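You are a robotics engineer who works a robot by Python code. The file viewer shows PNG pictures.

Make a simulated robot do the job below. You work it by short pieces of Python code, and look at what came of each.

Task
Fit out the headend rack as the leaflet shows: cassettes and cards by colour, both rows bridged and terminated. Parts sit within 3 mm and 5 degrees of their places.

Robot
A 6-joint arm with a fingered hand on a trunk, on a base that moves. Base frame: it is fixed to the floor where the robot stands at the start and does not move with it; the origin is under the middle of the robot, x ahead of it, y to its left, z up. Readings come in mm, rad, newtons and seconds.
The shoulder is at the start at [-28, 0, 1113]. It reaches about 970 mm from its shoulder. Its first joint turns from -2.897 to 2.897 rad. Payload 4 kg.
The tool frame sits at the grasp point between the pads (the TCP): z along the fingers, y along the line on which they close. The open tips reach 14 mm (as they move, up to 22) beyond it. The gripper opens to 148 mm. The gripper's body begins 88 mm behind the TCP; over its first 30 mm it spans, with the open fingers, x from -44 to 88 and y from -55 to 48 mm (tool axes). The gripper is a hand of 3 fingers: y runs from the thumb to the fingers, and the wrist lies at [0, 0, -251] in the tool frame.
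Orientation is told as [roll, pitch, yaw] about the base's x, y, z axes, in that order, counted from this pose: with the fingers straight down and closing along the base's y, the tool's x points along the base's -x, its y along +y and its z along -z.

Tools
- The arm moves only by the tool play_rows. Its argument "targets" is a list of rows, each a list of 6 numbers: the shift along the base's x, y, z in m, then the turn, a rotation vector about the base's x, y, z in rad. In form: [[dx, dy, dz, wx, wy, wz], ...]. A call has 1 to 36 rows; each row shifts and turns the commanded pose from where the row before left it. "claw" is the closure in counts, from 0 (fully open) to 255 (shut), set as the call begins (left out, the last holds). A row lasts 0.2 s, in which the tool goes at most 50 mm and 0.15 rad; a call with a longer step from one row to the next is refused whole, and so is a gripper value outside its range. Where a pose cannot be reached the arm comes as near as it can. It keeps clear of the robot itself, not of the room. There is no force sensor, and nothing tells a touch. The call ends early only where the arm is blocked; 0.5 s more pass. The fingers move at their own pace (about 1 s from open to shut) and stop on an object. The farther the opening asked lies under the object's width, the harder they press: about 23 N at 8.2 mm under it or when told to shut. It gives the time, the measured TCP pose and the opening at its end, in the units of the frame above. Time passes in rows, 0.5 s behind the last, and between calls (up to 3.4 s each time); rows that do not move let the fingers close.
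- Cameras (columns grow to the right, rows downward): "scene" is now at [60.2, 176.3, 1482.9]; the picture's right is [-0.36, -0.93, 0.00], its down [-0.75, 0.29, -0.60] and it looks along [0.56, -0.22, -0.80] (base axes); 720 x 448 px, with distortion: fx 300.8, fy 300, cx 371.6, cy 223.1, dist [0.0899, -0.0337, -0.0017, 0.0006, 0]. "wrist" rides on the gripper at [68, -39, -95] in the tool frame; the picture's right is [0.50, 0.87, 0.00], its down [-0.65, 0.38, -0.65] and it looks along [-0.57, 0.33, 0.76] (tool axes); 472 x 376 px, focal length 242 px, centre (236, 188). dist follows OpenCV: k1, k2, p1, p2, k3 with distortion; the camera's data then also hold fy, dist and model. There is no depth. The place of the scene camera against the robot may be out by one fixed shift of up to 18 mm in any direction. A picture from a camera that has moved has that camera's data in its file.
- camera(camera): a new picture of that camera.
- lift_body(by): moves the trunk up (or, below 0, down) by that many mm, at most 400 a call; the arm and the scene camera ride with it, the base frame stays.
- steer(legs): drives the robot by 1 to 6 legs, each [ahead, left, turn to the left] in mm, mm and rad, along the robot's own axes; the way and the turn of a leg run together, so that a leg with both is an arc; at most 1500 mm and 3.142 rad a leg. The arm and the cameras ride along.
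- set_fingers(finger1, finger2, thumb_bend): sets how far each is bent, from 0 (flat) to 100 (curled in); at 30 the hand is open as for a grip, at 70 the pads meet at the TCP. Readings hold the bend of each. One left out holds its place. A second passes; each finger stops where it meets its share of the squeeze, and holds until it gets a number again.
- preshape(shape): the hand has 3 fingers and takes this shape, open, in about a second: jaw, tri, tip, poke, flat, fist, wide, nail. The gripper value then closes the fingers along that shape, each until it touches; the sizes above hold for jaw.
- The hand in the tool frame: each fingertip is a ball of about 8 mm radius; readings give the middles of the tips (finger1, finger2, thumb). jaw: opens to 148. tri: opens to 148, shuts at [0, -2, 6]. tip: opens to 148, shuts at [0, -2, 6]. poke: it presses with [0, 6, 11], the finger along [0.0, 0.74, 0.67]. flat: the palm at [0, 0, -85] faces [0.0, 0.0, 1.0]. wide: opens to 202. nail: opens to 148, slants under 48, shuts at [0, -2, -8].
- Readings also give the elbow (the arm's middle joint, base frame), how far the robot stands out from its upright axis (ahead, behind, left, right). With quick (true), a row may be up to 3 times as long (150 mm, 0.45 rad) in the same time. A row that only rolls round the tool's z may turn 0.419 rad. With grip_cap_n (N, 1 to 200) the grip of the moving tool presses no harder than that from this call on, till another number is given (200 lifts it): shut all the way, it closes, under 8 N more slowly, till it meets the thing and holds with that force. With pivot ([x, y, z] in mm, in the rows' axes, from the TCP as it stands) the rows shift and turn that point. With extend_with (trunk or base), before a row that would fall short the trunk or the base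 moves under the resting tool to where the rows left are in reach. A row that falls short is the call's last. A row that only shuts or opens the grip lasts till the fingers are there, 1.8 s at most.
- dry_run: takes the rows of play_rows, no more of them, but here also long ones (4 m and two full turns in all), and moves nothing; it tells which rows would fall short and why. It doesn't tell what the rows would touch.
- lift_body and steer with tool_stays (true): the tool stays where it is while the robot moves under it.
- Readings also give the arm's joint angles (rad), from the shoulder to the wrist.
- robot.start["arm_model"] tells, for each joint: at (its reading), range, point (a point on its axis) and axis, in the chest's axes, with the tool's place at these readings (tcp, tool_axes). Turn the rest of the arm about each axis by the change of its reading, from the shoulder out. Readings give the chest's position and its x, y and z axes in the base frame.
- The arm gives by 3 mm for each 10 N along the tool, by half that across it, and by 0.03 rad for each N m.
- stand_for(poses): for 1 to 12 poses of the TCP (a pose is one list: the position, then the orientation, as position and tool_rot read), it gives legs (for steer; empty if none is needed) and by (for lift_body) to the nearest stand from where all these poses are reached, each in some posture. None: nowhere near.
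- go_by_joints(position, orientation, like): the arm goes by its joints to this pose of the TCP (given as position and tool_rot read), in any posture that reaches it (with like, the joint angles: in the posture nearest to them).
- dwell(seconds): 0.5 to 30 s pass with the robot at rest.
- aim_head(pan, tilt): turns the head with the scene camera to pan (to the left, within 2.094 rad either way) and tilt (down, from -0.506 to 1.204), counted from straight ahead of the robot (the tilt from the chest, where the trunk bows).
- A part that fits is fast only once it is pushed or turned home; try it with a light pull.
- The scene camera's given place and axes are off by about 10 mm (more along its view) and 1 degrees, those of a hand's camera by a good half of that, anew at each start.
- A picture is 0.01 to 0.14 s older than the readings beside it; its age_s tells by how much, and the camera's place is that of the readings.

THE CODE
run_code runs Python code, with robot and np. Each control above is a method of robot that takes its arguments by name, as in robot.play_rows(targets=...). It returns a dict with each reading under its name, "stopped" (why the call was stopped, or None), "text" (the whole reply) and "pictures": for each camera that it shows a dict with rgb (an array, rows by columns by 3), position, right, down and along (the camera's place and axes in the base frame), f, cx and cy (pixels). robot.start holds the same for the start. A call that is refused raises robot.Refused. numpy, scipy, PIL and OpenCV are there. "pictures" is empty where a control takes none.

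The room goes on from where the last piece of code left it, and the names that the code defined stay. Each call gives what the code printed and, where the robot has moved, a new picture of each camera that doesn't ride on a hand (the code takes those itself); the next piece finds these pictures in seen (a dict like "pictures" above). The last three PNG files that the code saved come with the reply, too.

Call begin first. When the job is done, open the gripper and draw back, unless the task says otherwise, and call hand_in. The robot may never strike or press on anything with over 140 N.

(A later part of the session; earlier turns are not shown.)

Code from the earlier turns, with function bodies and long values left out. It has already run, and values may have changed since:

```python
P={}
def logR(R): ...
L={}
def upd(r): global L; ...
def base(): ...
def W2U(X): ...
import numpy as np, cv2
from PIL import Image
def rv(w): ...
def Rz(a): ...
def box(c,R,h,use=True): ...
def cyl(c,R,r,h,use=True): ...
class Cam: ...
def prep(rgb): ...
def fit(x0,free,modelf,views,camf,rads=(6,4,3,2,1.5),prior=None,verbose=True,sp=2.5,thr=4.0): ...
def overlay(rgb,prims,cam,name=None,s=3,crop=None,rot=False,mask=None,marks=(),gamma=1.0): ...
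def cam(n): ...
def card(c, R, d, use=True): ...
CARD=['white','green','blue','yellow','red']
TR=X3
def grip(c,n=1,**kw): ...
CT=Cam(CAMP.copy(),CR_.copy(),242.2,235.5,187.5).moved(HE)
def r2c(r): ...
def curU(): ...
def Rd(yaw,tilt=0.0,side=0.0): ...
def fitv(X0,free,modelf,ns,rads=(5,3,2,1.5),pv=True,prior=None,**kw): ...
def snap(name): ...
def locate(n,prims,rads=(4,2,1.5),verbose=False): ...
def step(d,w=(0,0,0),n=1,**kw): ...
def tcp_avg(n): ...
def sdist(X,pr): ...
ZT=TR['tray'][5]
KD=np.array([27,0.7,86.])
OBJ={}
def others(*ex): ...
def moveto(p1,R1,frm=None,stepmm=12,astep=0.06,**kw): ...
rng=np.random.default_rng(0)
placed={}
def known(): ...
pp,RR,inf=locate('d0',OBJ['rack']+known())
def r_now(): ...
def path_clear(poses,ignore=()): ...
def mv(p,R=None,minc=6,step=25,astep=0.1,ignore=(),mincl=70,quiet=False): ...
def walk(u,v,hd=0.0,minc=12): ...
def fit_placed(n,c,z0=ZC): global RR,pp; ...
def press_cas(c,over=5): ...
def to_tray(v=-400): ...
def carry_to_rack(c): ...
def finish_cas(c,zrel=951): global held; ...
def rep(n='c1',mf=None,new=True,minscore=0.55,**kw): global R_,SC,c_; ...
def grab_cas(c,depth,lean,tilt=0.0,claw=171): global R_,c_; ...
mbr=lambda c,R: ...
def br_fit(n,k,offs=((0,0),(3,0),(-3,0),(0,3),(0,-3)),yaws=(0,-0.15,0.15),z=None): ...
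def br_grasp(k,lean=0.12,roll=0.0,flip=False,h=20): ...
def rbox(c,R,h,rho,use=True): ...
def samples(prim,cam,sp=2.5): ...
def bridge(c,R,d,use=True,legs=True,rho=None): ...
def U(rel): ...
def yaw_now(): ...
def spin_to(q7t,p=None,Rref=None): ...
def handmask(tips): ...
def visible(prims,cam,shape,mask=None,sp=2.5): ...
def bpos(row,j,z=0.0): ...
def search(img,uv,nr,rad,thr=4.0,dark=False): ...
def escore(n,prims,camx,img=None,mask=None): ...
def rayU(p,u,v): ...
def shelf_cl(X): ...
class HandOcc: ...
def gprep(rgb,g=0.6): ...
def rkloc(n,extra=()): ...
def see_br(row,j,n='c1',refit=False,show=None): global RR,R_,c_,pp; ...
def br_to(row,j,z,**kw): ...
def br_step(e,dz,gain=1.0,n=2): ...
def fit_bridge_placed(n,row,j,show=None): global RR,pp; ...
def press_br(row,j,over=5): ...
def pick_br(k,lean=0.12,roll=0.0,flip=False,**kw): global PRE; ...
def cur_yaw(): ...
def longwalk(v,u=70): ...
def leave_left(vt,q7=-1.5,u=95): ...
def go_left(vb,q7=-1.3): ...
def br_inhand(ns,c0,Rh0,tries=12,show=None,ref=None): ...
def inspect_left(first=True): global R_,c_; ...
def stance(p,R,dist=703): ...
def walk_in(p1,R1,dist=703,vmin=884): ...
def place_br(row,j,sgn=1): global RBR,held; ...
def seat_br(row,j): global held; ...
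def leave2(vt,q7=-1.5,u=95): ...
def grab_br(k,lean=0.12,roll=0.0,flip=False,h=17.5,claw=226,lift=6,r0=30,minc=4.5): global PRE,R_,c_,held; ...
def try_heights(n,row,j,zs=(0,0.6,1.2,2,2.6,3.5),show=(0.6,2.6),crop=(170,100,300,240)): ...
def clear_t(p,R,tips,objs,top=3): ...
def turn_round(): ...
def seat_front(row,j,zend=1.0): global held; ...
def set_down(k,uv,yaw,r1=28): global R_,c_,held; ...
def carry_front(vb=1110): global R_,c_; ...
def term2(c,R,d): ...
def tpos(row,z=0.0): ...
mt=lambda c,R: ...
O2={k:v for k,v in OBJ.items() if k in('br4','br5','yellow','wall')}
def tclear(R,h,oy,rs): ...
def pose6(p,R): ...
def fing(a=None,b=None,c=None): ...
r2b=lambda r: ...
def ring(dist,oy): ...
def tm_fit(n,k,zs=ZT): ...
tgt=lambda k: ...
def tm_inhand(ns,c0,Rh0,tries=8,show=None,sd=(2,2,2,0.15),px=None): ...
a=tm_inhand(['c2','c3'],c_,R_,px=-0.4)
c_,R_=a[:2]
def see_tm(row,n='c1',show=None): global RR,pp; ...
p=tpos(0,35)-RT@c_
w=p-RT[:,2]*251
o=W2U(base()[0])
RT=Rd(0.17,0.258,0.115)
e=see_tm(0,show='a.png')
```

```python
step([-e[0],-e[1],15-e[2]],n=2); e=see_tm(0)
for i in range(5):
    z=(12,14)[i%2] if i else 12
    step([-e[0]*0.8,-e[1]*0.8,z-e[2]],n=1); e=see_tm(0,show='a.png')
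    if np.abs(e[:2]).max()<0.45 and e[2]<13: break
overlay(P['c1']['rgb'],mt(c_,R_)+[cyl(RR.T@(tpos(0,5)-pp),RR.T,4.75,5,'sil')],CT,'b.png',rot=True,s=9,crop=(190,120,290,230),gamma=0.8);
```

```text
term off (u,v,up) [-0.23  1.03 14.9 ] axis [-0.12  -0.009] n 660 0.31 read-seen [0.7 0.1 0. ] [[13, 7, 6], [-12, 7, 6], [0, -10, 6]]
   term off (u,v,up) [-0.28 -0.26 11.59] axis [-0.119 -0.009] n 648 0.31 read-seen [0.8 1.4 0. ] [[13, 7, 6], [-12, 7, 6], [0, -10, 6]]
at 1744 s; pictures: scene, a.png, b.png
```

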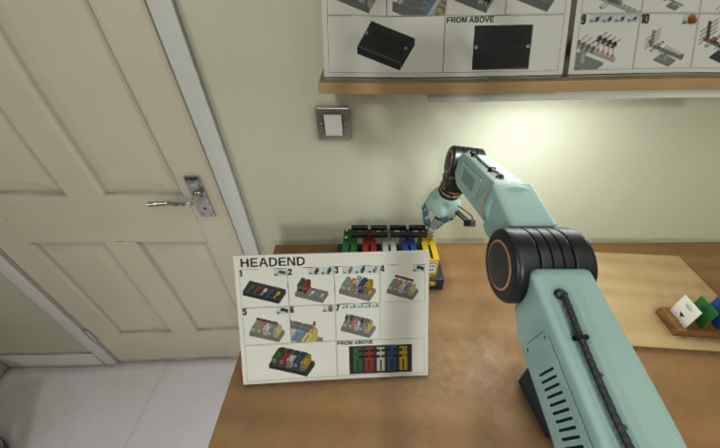

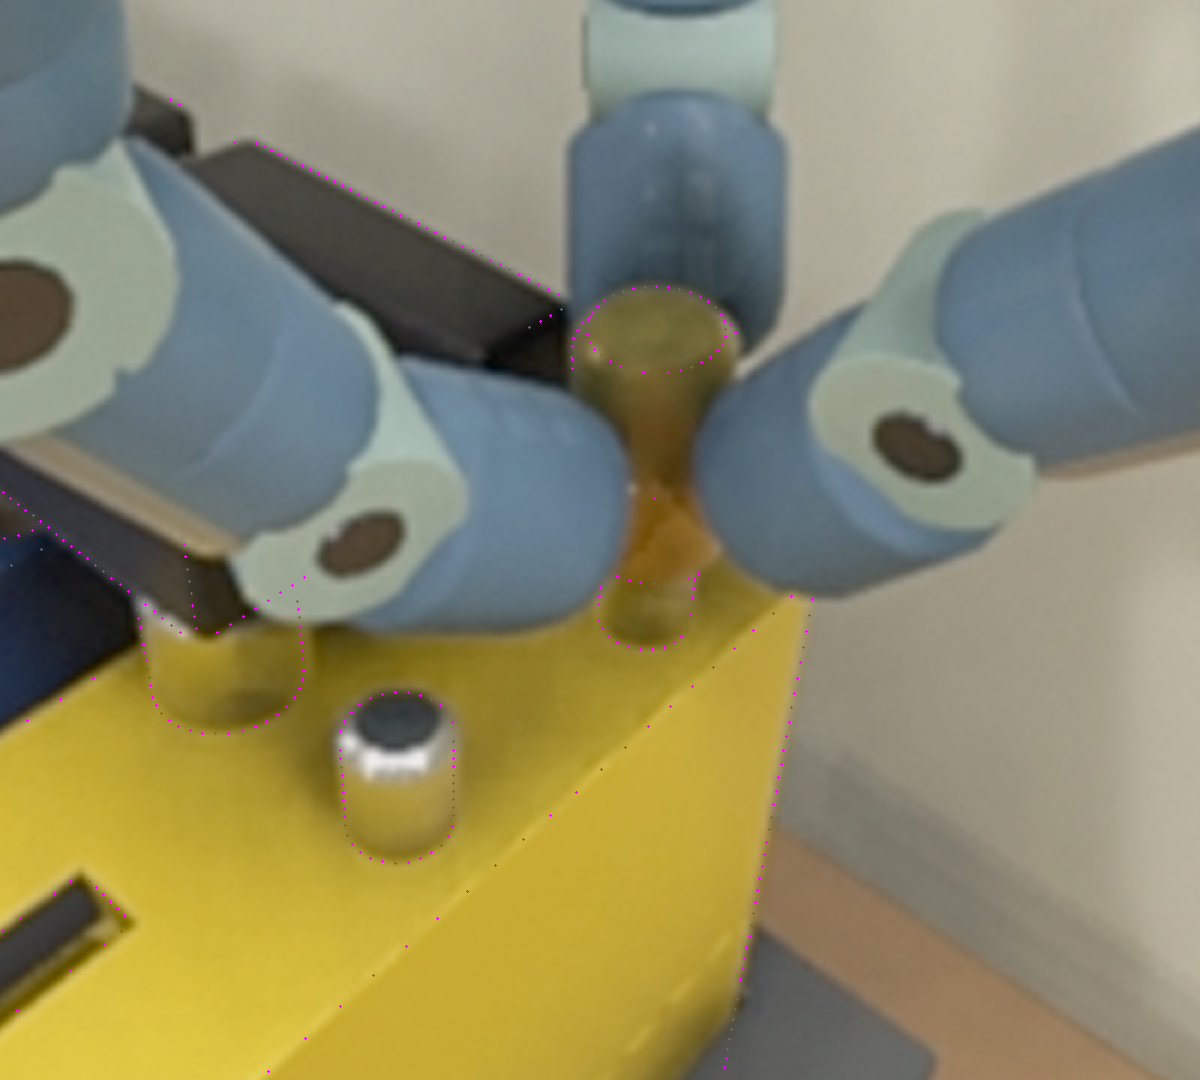

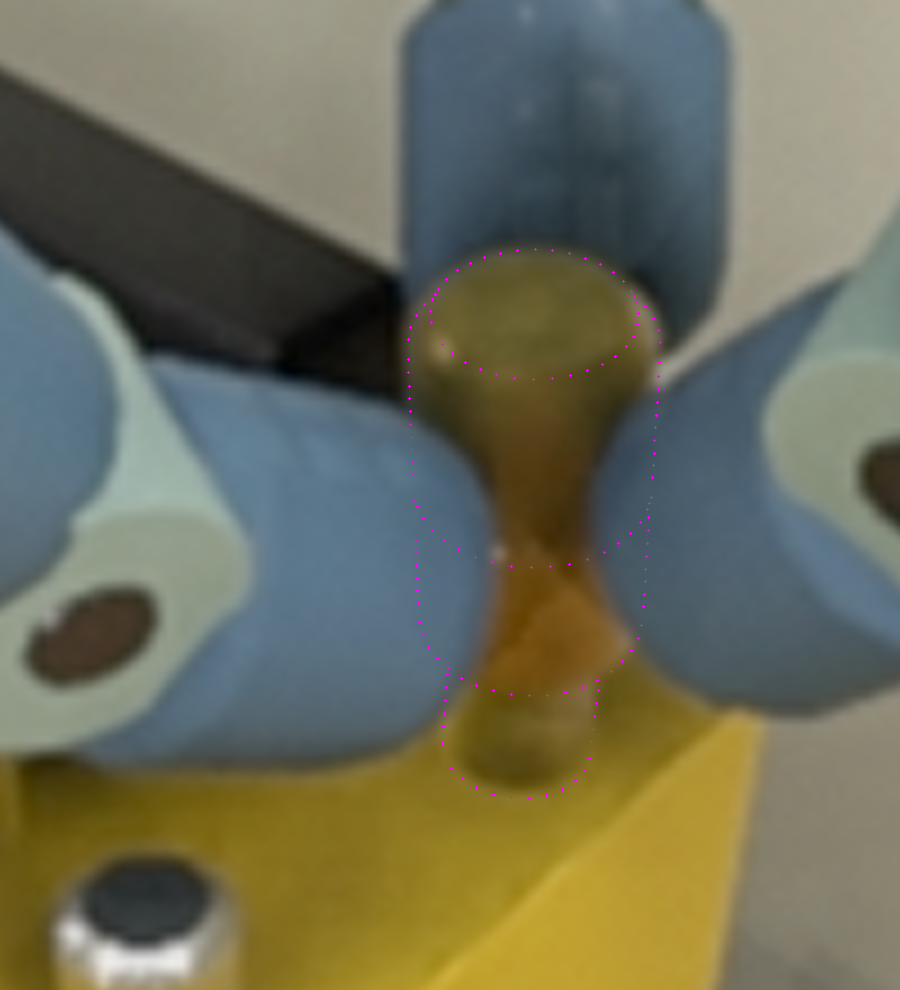

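```python
def tm_pic(row): return overlay(P['c1']['rgb'],mt(c_,R_)+[cyl(RR.T@(tpos(row,5)-pp),RR.T,4.75,5,'sil')],CT,None,rot=True,s=8,crop=(200,125,280,220),gamma=0.8)
ims=[]
for d in ([0.6,0.25,-3.3],[0.6,0,-3]):
    step(d,n=2); e=see_tm(0); ims.append(tm_pic(0))
Image.fromarray(np.hstack(ims)).save('a.png')
```

```text
term off (u,v,up) [ 0.71 -0.33  9.14] axis [-0.119 -0.009] n 626 0.31 read-seen [0.5 0.4 0.4] [[13, 8, 6], [-12, 7, 6], [0, -10, 6]]
   term off (u,v,up) [1.17 0.06 6.58] axis [-0.119 -0.009] n 622 0.32 read-seen [ 0.   0.5 -0.4] [[14, 7, 6], [-13, 7, 7], [0, -10, 6]]
at 1746 s; pictures: scene, a.png
```

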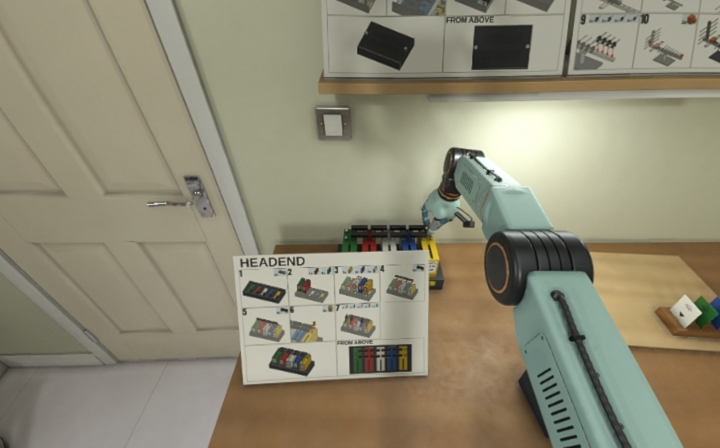

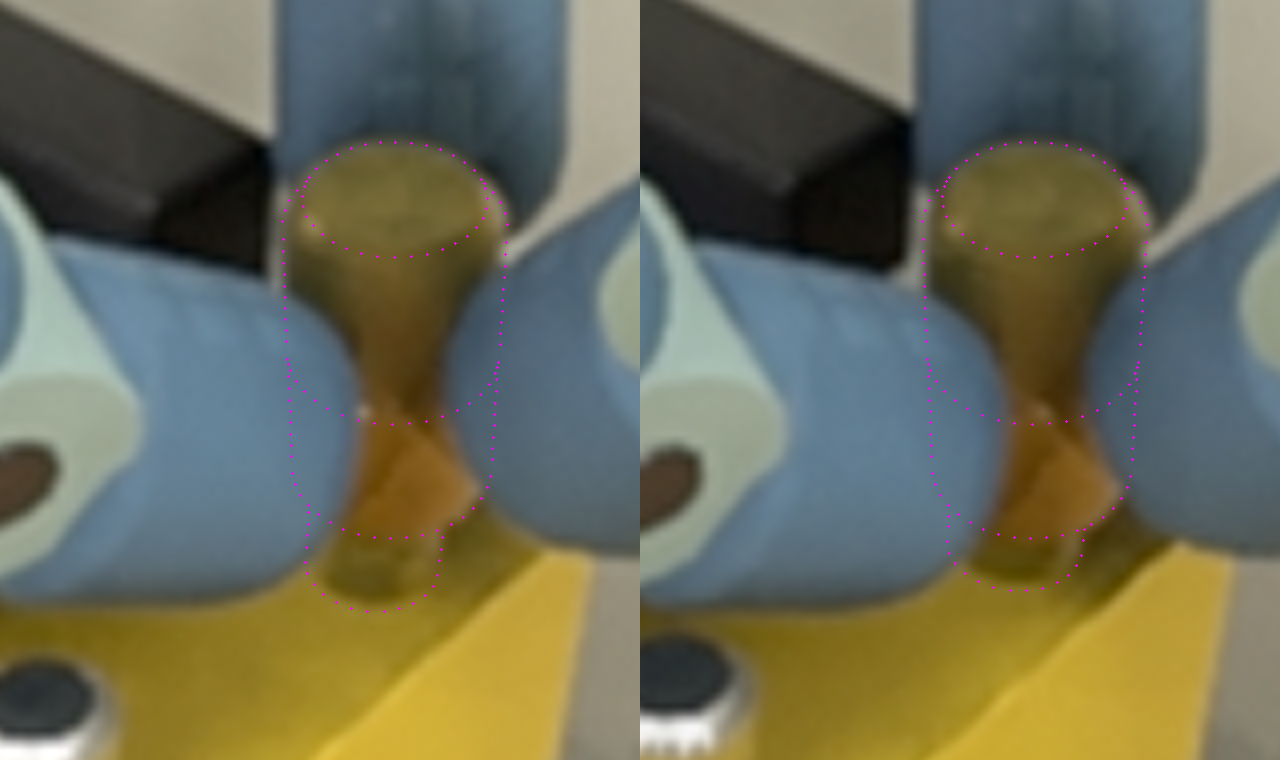

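```python
step([0.4,0,-2.5],n=2); e=see_tm(0); ims=[tm_pic(0)]
fing(64.0,64.0,64.5); e=see_tm(0); ims.append(overlay(P['c1']['rgb'],mt(RR.T@(tpos(0,0)-pp),RR.T),CT,None,rot=True,s=8,crop=(200,125,280,220),gamma=0.8))
Image.fromarray(np.hstack(ims)).save('a.png')
```

```text
term off (u,v,up) [1.23 0.3  3.65] axis [-0.119 -0.009] n 602 0.31 read-seen [ 0.5  0.6 -0.1] [[13, 6, 6], [-13, 8, 6], [0, -10, 6]]
  fingers [[16.8, 9.1, 6.1], [-16.4, 9.9, 5.6], [0.4, -19.1, 6.1]] {'bend': [64.0, 64.0, 64.0]}
   term off (u,v,up) [ 1.46 -0.66  3.49] axis [-0.119 -0.009] n 576 0.32 read-seen [-0.4  0.3  0.1] [[17, 9, 6], [-16, 10, 6], [0, -19, 6]]
at 1748 s; pictures: scene, a.png
```

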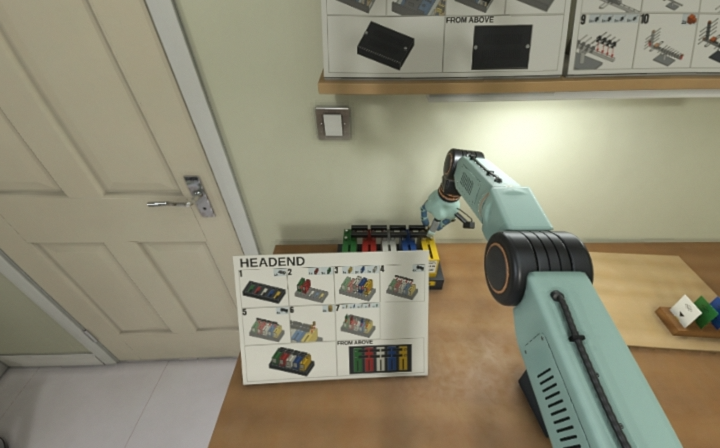

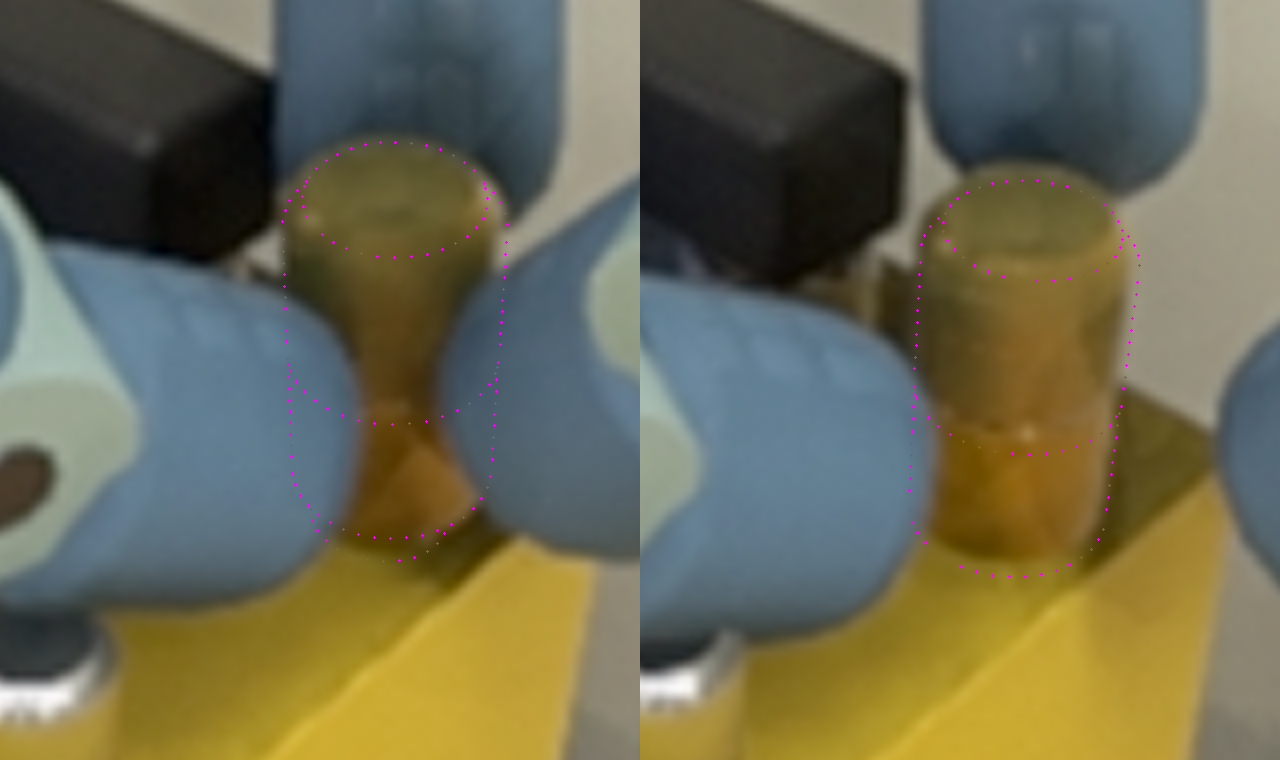

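```python
def fit_tm_placed(n,row,show=None):
    global pp,RR
    pp,RR,inf=locate(n,OBJ['rack']+[p for k,v in placed.items() if k!=('t',row) for p in v]+[(k,c,R,h+1.5,False) for k,c,R,h,u in mt(tpos(row,1),np.eye(3))],rads=(3,2,1.5))
    cm=Cam(pp+RR@CT.o,RR@CT.R,CT.f,CT.cx,CT.cy); vw=dict(n=n,img=prep(P[n]['rgb']),mask=handmask(P[n]['tips'])); best=None
    occ=[(k,c,R,h,False) for kk,v in placed.items() if kk!=('t',row) and kk[0] in 'bt' and isinstance(kk,tuple) for k,c,R,h,u in v]
    for z0 in (0,1.5,3,5,9):
        mf=lambda x,v: mt(tpos(row,z0)+x['t'],rv(np.r_[x['w'],0]))+occ
        X,inf=fit(dict(t=np.zeros(3),w=np.zeros(2)),dict(t=None,w=None),mf,[vw],lambda x,v:cm,rads=(3,2,1.5),verbose=False,sp=1.0,thr=3,prior=lambda x:np.r_[x['t'][:2]/0.2,x['w']/0.02])
        sc=escore(n,mf(X,None),cm)
        if best is None or sc>best[0]: best=(sc,X['t']+[0,0,z0],X['w'],mf(X,None))
    print('   terminator',row,best[1].round(2),best[2],'score',round(best[0],2))
    if show:
        x,y=cm.proj(np.array([tpos(row,12)]))[0].astype(int); overlay(P[n]['rgb'],best[3],cm,show,mask=vw['mask'],s=8,crop=(max(0,x-70),max(0,y-55),x+70,y+55),rot=True,gamma=0.8)
    return best
def press_tm(row,R,over=4):
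    grip(252,2); tgt=tpos(row,31.8+abs(R[0,2])*6.9)-R@[0,0,6]
    snap('pr'); a,Ra,_=locate('pr',OBJ['rack']+known(),rads=(3,2,1.5)); moveto(tgt+[0,0,4],R,(a,Ra),stepmm=6)
    snap('pr'); a,Ra,_=locate('pr',OBJ['rack']+known(),rads=(3,2,1.5)); d=tgt-a; step([d[0]*.7,d[1]*.7,d[2]-over],n=4); snap('pr'); a=locate('pr',OBJ['rack']+known(),rads=(3,2,1.5))[0]
    print('pressed: off aim',(a-tgt).round(1),np.round(L['fingertips']).astype(int).tolist()); overlay(P['pr']['rgb'],[],CT,'b.png',s=5,crop=(140,70,340,250),rot=True)
    step([-2,0,over+12],n=3); grip(r2c(40),2)
step([-1,-0.7,23],n=4); held=None; grip(r2c(35),2,grip_cap_n=200); snap('d0'); b=fit_tm_placed('d0',0,'a.png')
if b[1][2]<5 and b[0]>0.4:
    placed[('t',0)]=OBJ['tm1']=mt(tpos(0,0.8),np.eye(3)); press_tm(0,RT); snap('d0'); fit_tm_placed('d0',0,'c.png')
```

```text
terminator 0 [-0.24  0.33  1.02] [-0.013 -0.026] score 0.75
pressed: off aim [ 0.  -1.1  1.1] [[5, 3, 5], [-4, 2, 6], [0, -6, 6]]
   terminator 0 [-0.04  0.08  1.32] [ 0.    -0.024] score 0.82
at 1757 s; pictures: scene, a.png, b.png, c.png
```

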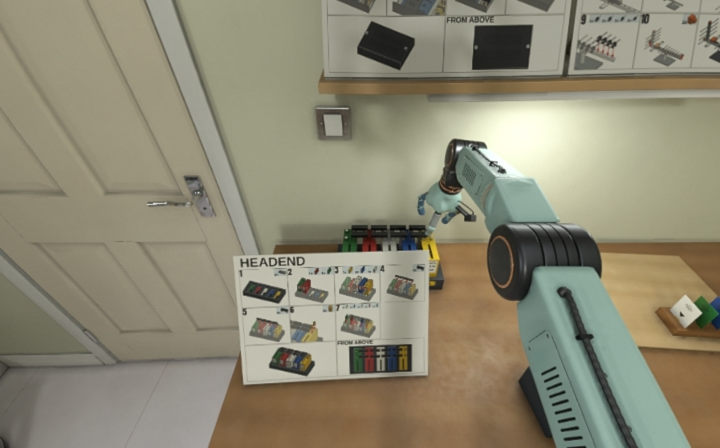

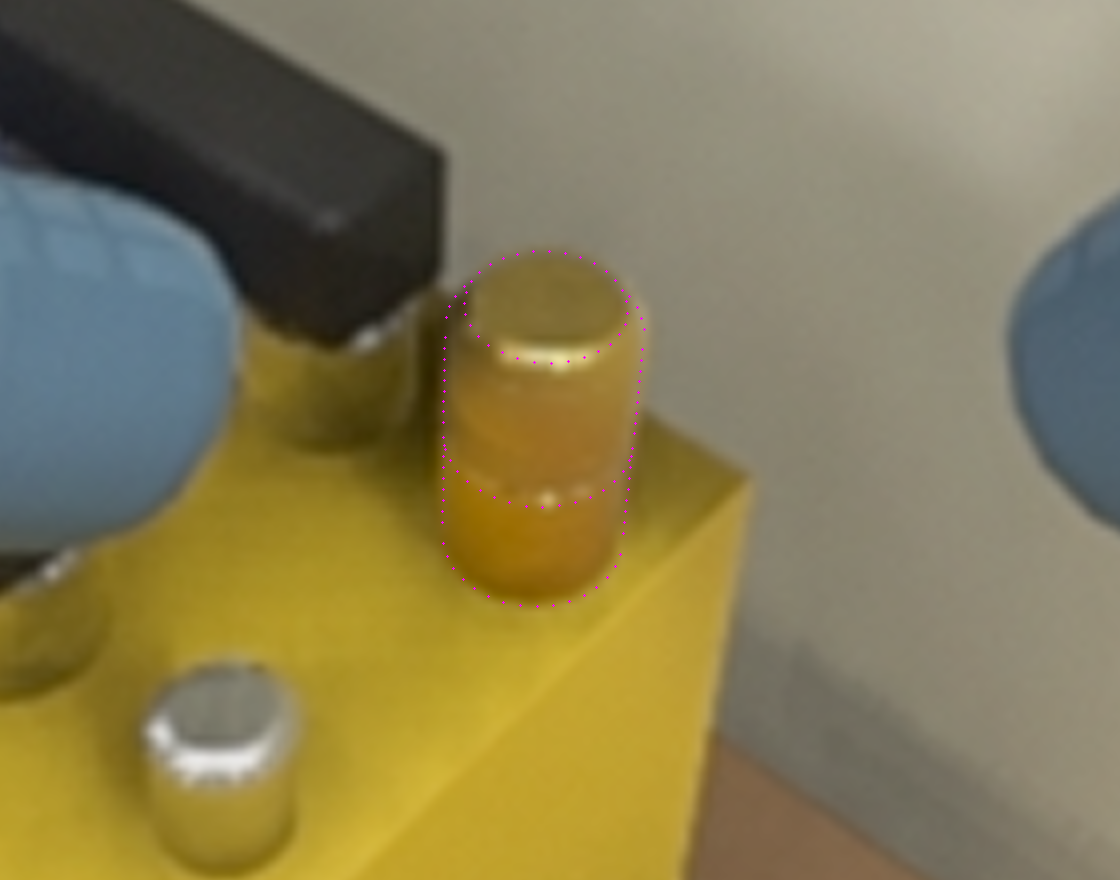

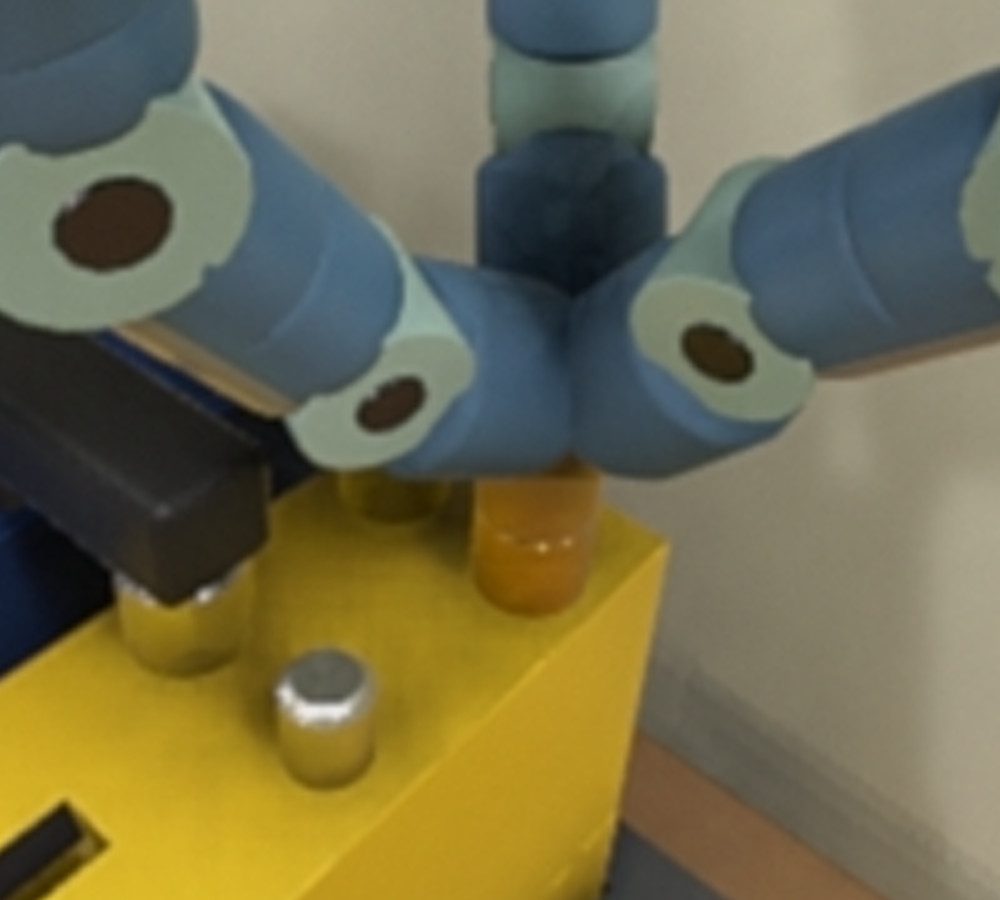

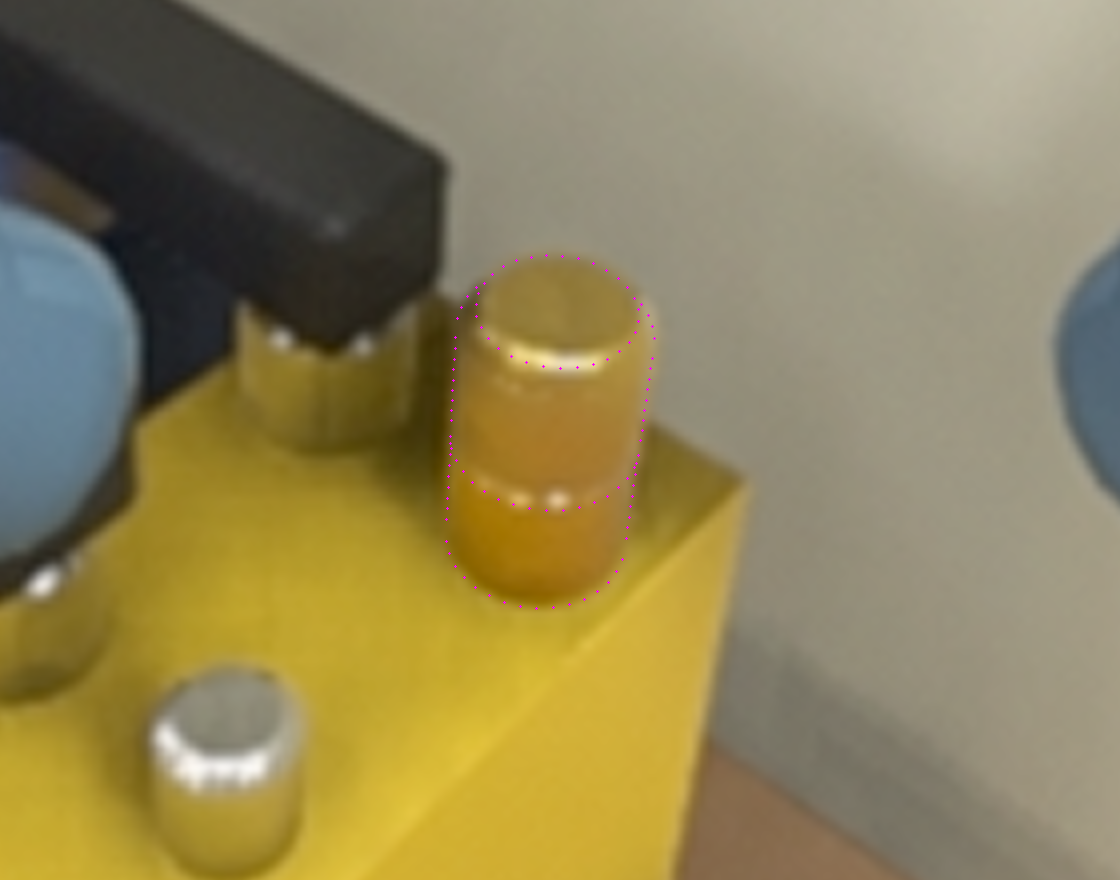

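```python
p=curU()[0]; mv([p[0]-45,p[1]-15,1005],RT,quiet=True); walk(85,98); walk(80,-250); mv([640,-260,1010],Rd(0),quiet=True); walk(70,-575); upd(robot.aim_head(pan=-0.2,tilt=0.85))
grip(r2c(45)); t=np.r_[TR['tm0'],ZT]
mv([560,-575,960],Rd(0),quiet=True); snap('t1'); mv([545,-590,915],Rd(0,0.2),quiet=True); snap('t2'); mv([560,-560,925],Rd(-0.9,0.1),quiet=True); snap('t3')
ims=[overlay(P[n]['rgb'],OBJ['stand']+mt(t,np.eye(3))+[p for c in CARD for p in OBJ['card_'+c]],cam(n),nm,s=3,rot=True,mask=handmask(P[n]['tips'])) for n,nm in (('t1','a.png'),('t2','b.png'),('t3','c.png'))]
print(OBJ['stand'],OBJ['card_yellow'])
```

```text
walk (85, 98, 0.0) clear (33.8, 'br5', 'f20', np.int64(16)) base now [81.6 97.5  0. ] -0.002
walk (80, -250, 0.0) clear (38.5, 'br5', 'f20', np.int64(0)) base now [  84.3 -251.8    0. ] 0.0
walk (70, -575, 0.0) clear (77.0, 'card_yellow', 'th0', np.int64(20)) base now [  69.7 -572.3    0. ] 0.006
Traceback (most recent call last):
  File "code164", line 3, in <module>
    mv([560,-575,960],Rd(0),quiet=True); snap('t1'); mv([545,-590,915],Rd(0,0.2),quiet=True); snap('t2'); mv([560,-560,925],Rd(-0.9,0.1),quiet=True); snap('t3')
                                                                                                          ~~^^^^^^^^^^^^^^^^^^^^^^^^^^^^^^^^^^^^^^^^
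  File "code70", line 53, in mv
    if pl[2]<mincl or b[0]<minc: raise RuntimeError('too near: %s %s'%(pl[2],b))
                                 ^^^^^^^^^^^^^^^^^^^^^^^^^^^^^^^^^^^^^^^^^^^^^^^
RuntimeError: too near: 290.9730170468408 (4.0, 'card_yellow', 'f20', np.int64(11))
at 1772 s; pictures: scene
```

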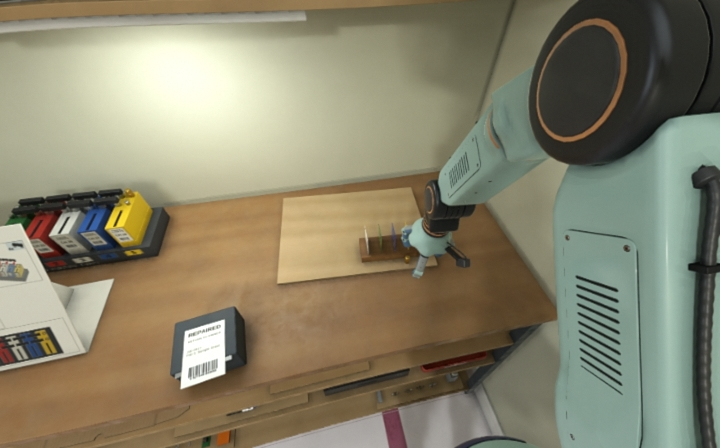

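```python
mv([535,-575,930],Rd(0,0.2),quiet=True); grip(r2c(30)); mv([545,-575,930],Rd(-np.pi/2,0.2),quiet=True); snap('t3'); mv([560,-585,885],Rd(-np.pi/2-0.07,0.3),quiet=True); snap('t4')
ims=[overlay(P[n]['rgb'],OBJ['stand']+mt(t,np.eye(3))+[p for c in CARD for p in OBJ['card_'+c]],cam(n),nm,s=3,rot=True,mask=handmask(P[n]['tips'])) for n,nm in (('t2','a.png'),('t3','b.png'),('t4','c.png'))]
print(OBJ['stand'],OBJ['card_yellow'])
```

```text
[('box', array([ 640.13 , -546.147,  840.247]), array([[ 0.997,  0.072,  0.   ],
       [-0.072,  0.997,  0.   ],
       [ 0.   ,  0.   ,  1.   ]]), array([34.824, 94.371, 12.028]), True)] [('box', array([ 637.41, -584.05,  873.4 ]), array([[ 0.997,  0.072,  0.   ],
       [-0.072,  0.997,  0.   ],
       [ 0.   ,  0.   ,  1.   ]]), array([27. ,  0.7, 43. ]), 'nobot')]
at 1778 s; pictures: scene, a.png, b.png, c.png
```

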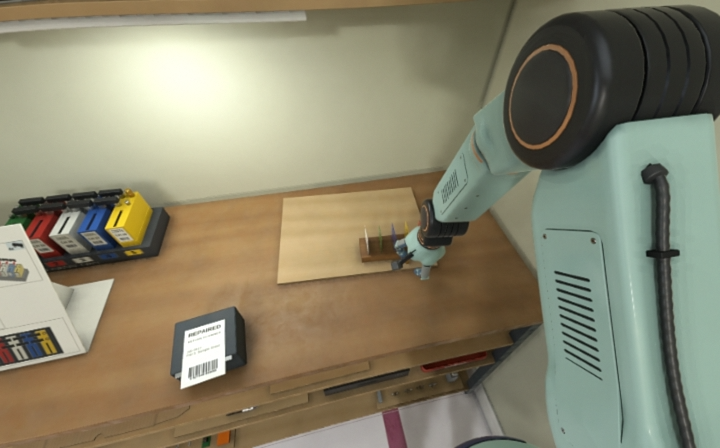

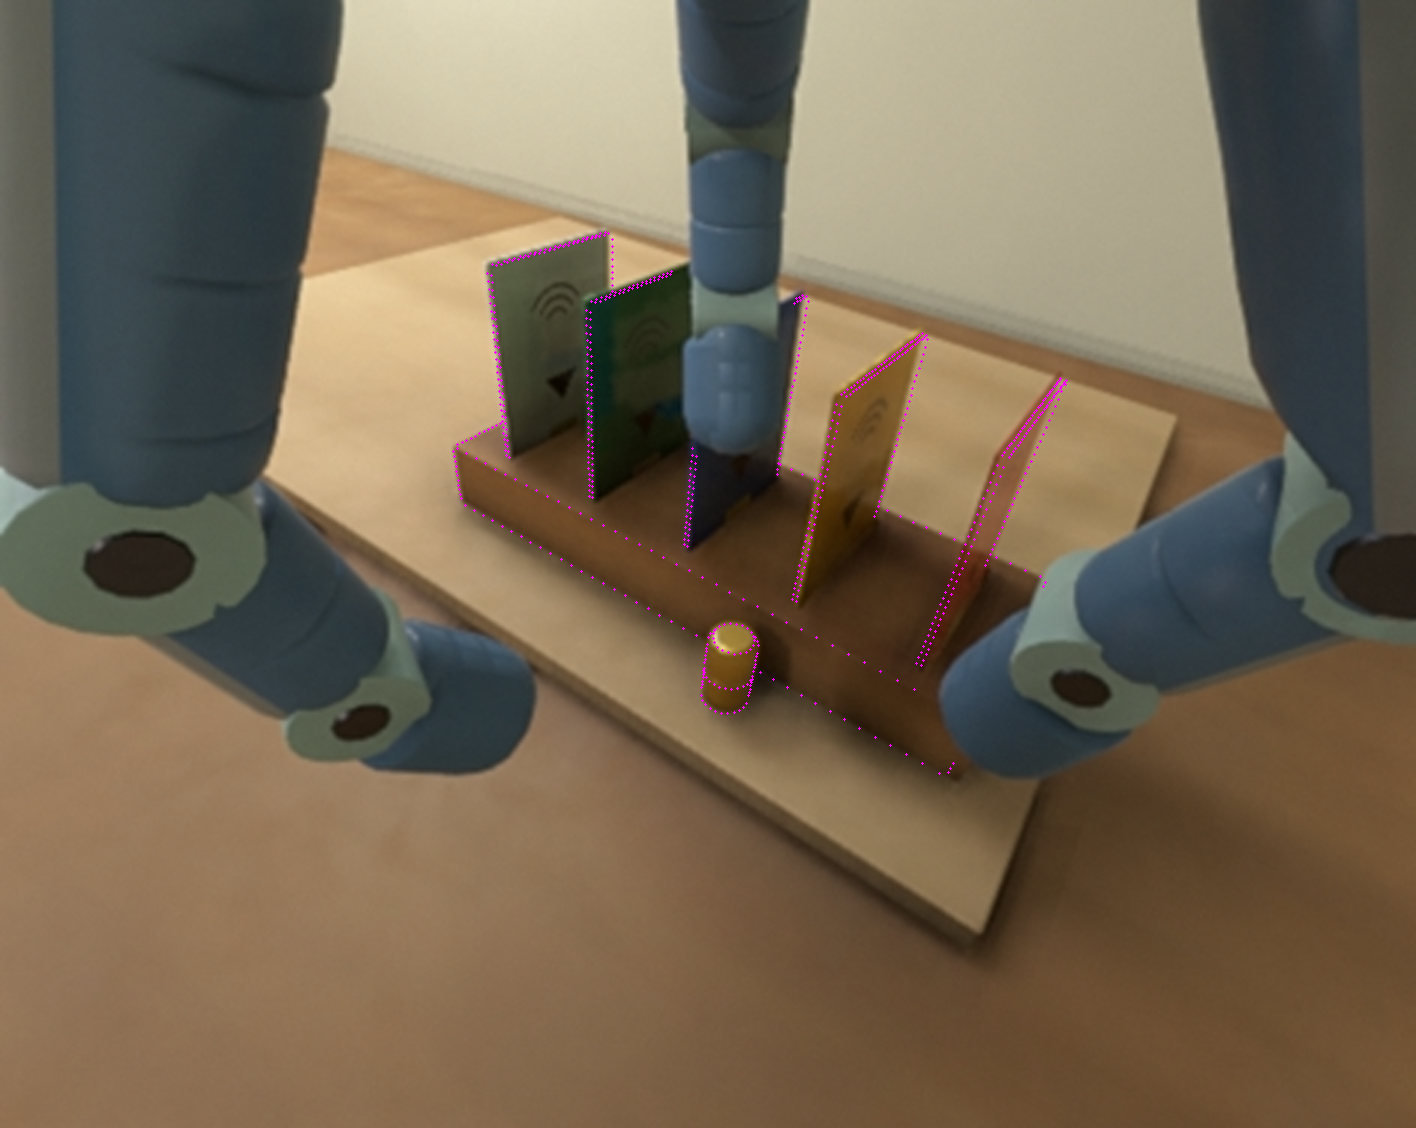

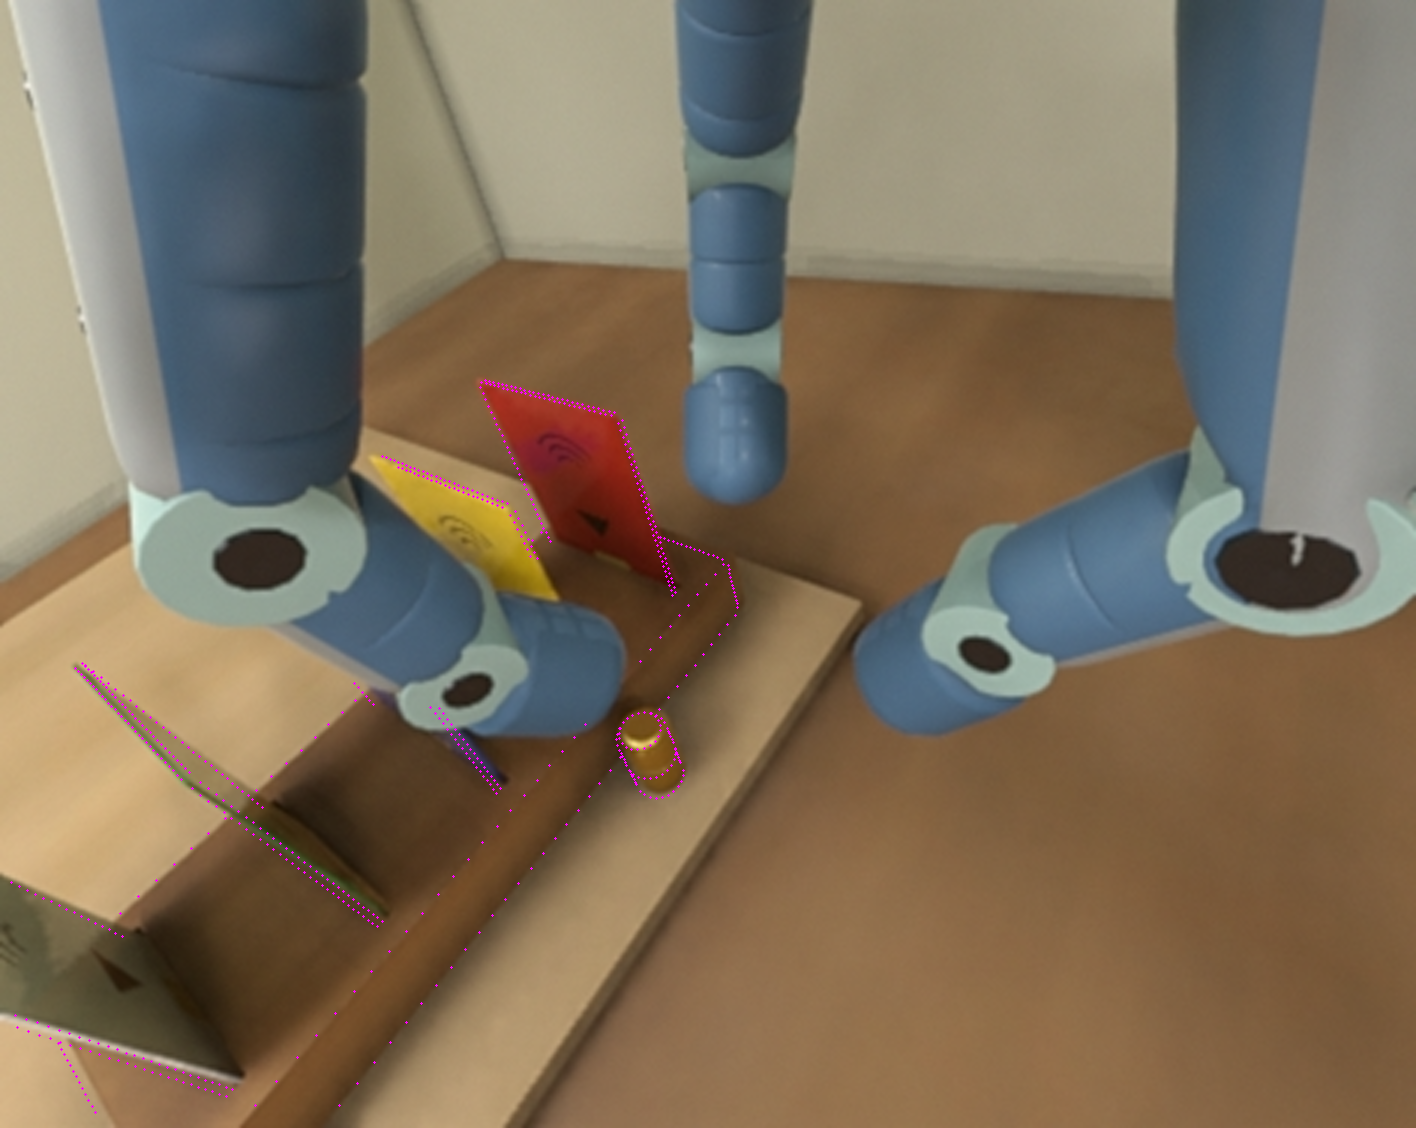

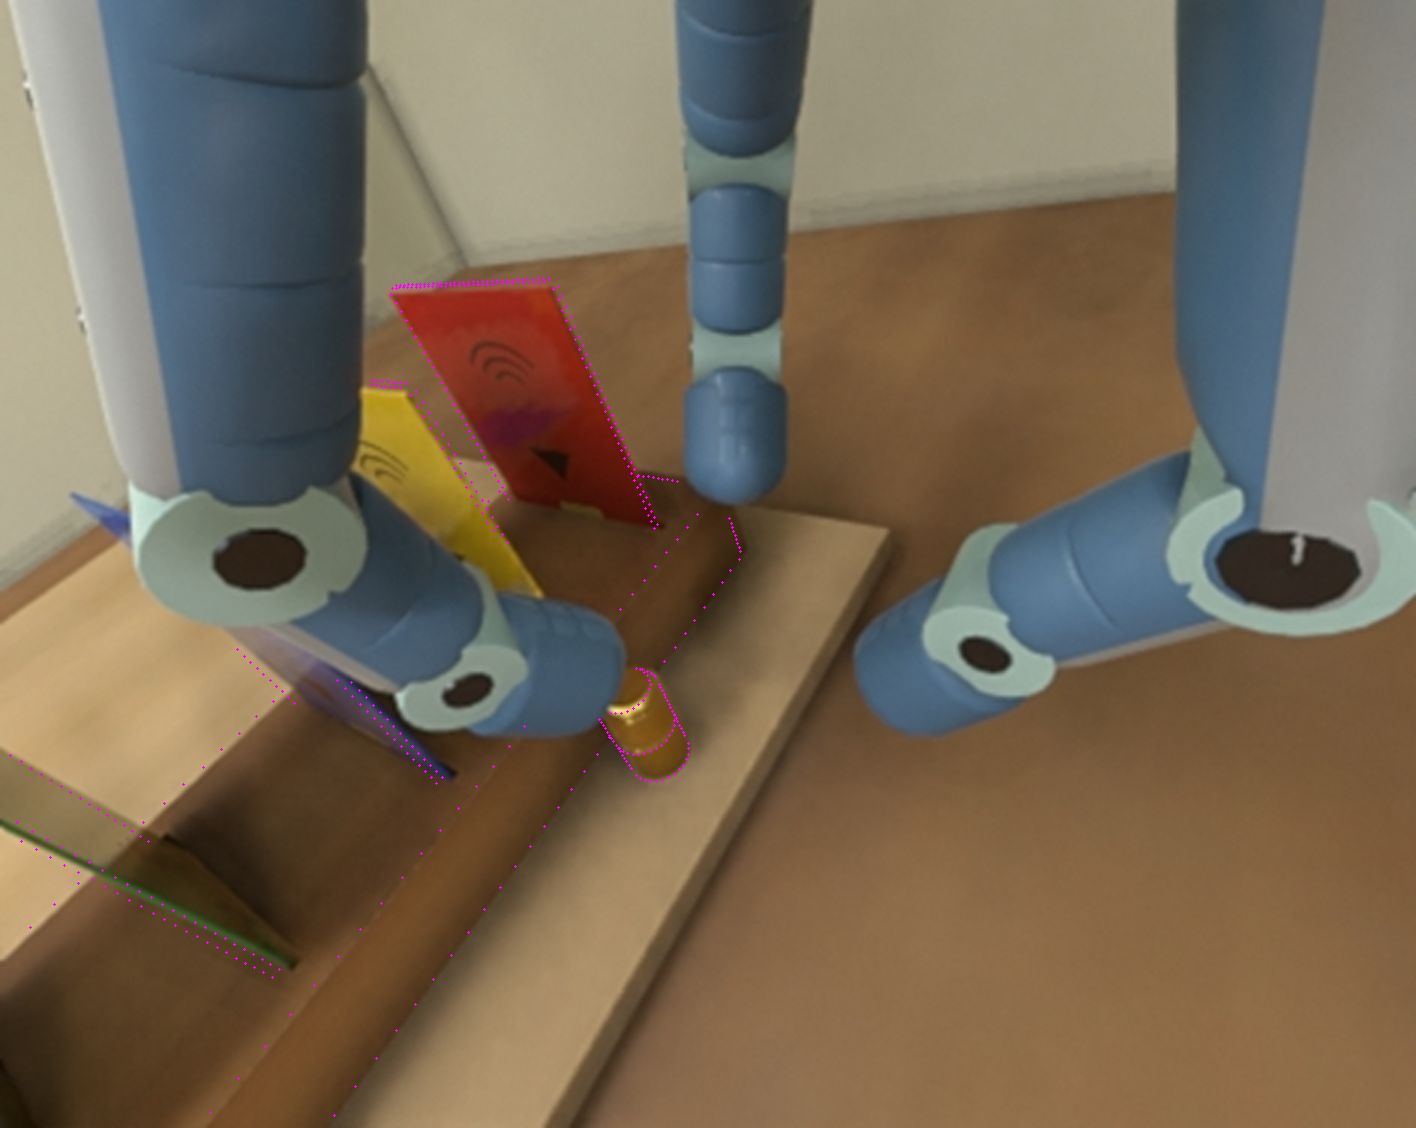

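```python
def standm(s): return [box([s[0],s[1],ZT+s[5]/2],Rz(s[2]),[s[3],s[4],s[5]/2])]
def cardm(x): return card(x[:3],Rz(x[3])@rv([x[4],x[5],0]),KD,'nobot')
CX={}
for c in CARD:
    k,cc,R,h,u=OBJ['card_'+c][0]; CX[c]=np.r_[cc+R[:,2]*43,-0.072,0,0]
X0=dict(o=TR['tm0'],s=TR['stand'],**CX)
mf=lambda x,v: standm(x['s'])+mt(np.r_[x['o'],ZT],np.eye(3))+[p for c in CARD for p in cardm(x[c])]
pr=lambda x: np.concatenate([(x[c]-CX[c])/[1,1.5,1,0.02,0.03,0.01] for c in CARD])
X,V=fitv(X0,{k:None for k in X0},mf,['t1','t2','t3','t4'],rads=(4,3,2,1.5),prior=pr)
print(X['o'],X['s']); [print(c,X[c]) for c in CARD]
TR['tm0']=X['o']; TR['stand']=X['s']; OBJ['stand']=standm(X['s']); OBJ['tm0']=mt(np.r_[X['o'],ZT],np.eye(3))
for c in CARD: CX[c]=X[c]; OBJ['card_'+c]=cardm(X[c])
print('gap',sdist(np.array([np.r_[X['o'],ZT+10]]),OBJ['stand'][0])-6.9)
def ring_tips(dist,oy,dth=None):
    rf=(oy+np.sqrt(oy**2-4*(oy**2-dist**2)))/2; return np.array([[rf*.866,rf*.5,6],[-rf*.866,rf*.5,6],[0,oy-(dth or dist),6]])
for tilt in (0.1,0.2,0.3):
    for oy in (0,2,3.5,5):
        R=Rd(-np.pi/2+X['s'][2],tilt); p=np.r_[X['o'],ZT+17.5]-R@[0,oy,6]
        print(tilt,oy,clear_t(p,R,ring_tips(17.5,oy),others('tm0','tray','bench'),2),clear_t(p,R,ring_tips(14,oy),others('tm0','tray','bench'),1))
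```

```text
fit n 2246 med 0.24 inl 0.77
[ 589.291 -575.099] [ 640.011 -548.261   -0.073   34.843   95.665   23.622]
white [ 646.033 -469.282  916.013   -0.065   -0.037   -0.003]
green [ 643.458 -507.353  916.109   -0.072   -0.031   -0.003]
blue [ 640.058 -544.629  916.579   -0.071   -0.043   -0.002]
yellow [ 637.665 -582.659  916.383   -0.068   -0.04    -0.002]
red [ 634.313 -621.076  916.116   -0.068   -0.033    0.   ]
gap [6.897]
0.1 0 [(-9.1, 'card_red', 'f21'), (-5.6, 'card_blue', 'f11')] [(-6.6, 'card_red', 'f21')]
0.1 2 [(-7.6, 'card_red', 'f21'), (-3.9, 'card_blue', 'f11')] [(-5.6, 'card_red', 'f21')]
0.1 3.5 [(-6.4, 'card_red', 'f21'), (-2.7, 'stand', 'f20')] [(-4.6, 'card_red', 'f21')]
0.1 5 [(-5.0, 'card_red', 'f21'), (-1.5, 'stand', 'f20')] [(-3.4, 'card_red', 'f21')]
0.2 0 [(-4.5, 'card_red', 'f21'), (-4.4, 'stand', 'f20')] [(-2.9, 'stand', 'f20')]
0.2 2 [(-3.0, 'stand', 'f20'), (-2.9, 'card_red', 'f21')] [(-1.4, 'stand', 'f20')]
0.2 3.5 [(-1.9, 'stand', 'f20'), (-1.6, 'card_red', 'f21')] [(-0.3, 'stand', 'f20')]
0.2 5 [(-0.7, 'stand', 'f20'), (-0.3, 'card_red', 'f21')] [(1.0, 'stand', 'f20')]
0.3 0 [(-3.5, 'stand', 'f20'), (0.4, 'card_red', 'f21')] [(-1.9, 'stand', 'f20')]
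0.3 2 [(-2.1, 'stand', 'f20'), (2.0, 'card_red', 'f21')] [(-0.6, 'stand', 'f20')]
0.3 3.5 [(-1.1, 'stand', 'f20'), (3.2, 'card_red', 'f21')] [(0.5, 'stand', 'f20')]
0.3 5 [(0.0, 'stand', 'f20'), (4.5, 'card_red', 'f21')] [(1.7, 'stand', 'f20')]
at 1778 s; pictures: none, as the robot has not moved
```

```python
YS=TR['stand'][2]
for tilt in (0.3,0.36,0.42):
    for oy in (7,8.3):
        R=Rd(-np.pi/2+YS,tilt); p=np.r_[TR['tm0'],ZT+17.5]-R@[0,oy,6]
        print(tilt,oy,clear_t(p,R,ring_tips(18.5,oy,20),others('tm0'),3),clear_t(p+[-10,0,25],R,ring_tips(18.5,oy,20),others(),2))
RP=Rd(-np.pi/2+YS,0.36); OY=8
a=ring(18.7,OY); fing(a[0],a[1],r2b(13)); step([0,0,0],grip_cap_n=8)
tgt=lambda k: np.r_[TR[k],ZT+17.3]-RP@[0,OY,6]
def chk_path(p1,R1,minc,ex=()):
    p0,Ra=curU(); b=min(clear_t(p0+(p1-p0)*s,rv(logR(R1@Ra.T)*s)@Ra,L['fingertips'],others(*ex),1)[0] for s in np.linspace(0,1,15)); print('   path clear',b)
    if b[0]<minc: raise RuntimeError('too near')
p=tgt('tm0')+[-8,0,24]; chk_path(p,RP,4); moveto(p,RP); snap('e0'); tm_fit('e0','tm0')
overlay(P['e0']['rgb'],OBJ['tm0']+OBJ['stand'],cam('e0'),'a.png',s=5,rot=True,crop=(120,50,360,260),mask=handmask(P['e0']['tips']));
```

```text
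0.3 7 [(1.2, 'stand', 'f20'), (3.1, 'tray', 'th0'), (5.9, 'card_red', 'f21')] [(15.9, 'tm0', 'f10'), (16.0, 'card_red', 'f21')]
0.3 8.3 [(2.3, 'stand', 'f20'), (3.1, 'tray', 'th0'), (7.1, 'card_red', 'f21')] [(16.0, 'tm0', 'f10'), (17.2, 'card_red', 'f21')]
0.36 7 [(1.6, 'stand', 'f20'), (2.0, 'tray', 'th0'), (8.2, 'bench', 'th0')] [(16.1, 'tm0', 'f20'), (18.6, 'card_red', 'f21')]
0.36 8.3 [(2.0, 'tray', 'th0'), (2.7, 'stand', 'f20'), (8.2, 'bench', 'th0')] [(16.1, 'tm0', 'f20'), (19.7, 'card_red', 'f21')]
0.42 7 [(0.9, 'tray', 'th0'), (2.0, 'stand', 'f20'), (7.1, 'bench', 'th0')] [(16.2, 'tm0', 'f20'), (20.0, 'stand', 'f20')]
0.42 8.3 [(0.9, 'tray', 'th0'), (3.1, 'stand', 'f20'), (7.1, 'bench', 'th0')] [(16.2, 'tm0', 'f20'), (20.4, 'stand', 'f20')]
  fingers [[19.6, 11.9, 5.7], [-19.3, 11.5, 5.5], [-0.3, -14.5, 5.9]] {'bend': [62.0, 62.0, 67.0]}
   path clear (15.8, 'tm0', 'f20')
tm0 [ 589.405 -576.279] was [ 589.291 -575.099] 0.74
at 1780 s; pictures: scene, a.png
```

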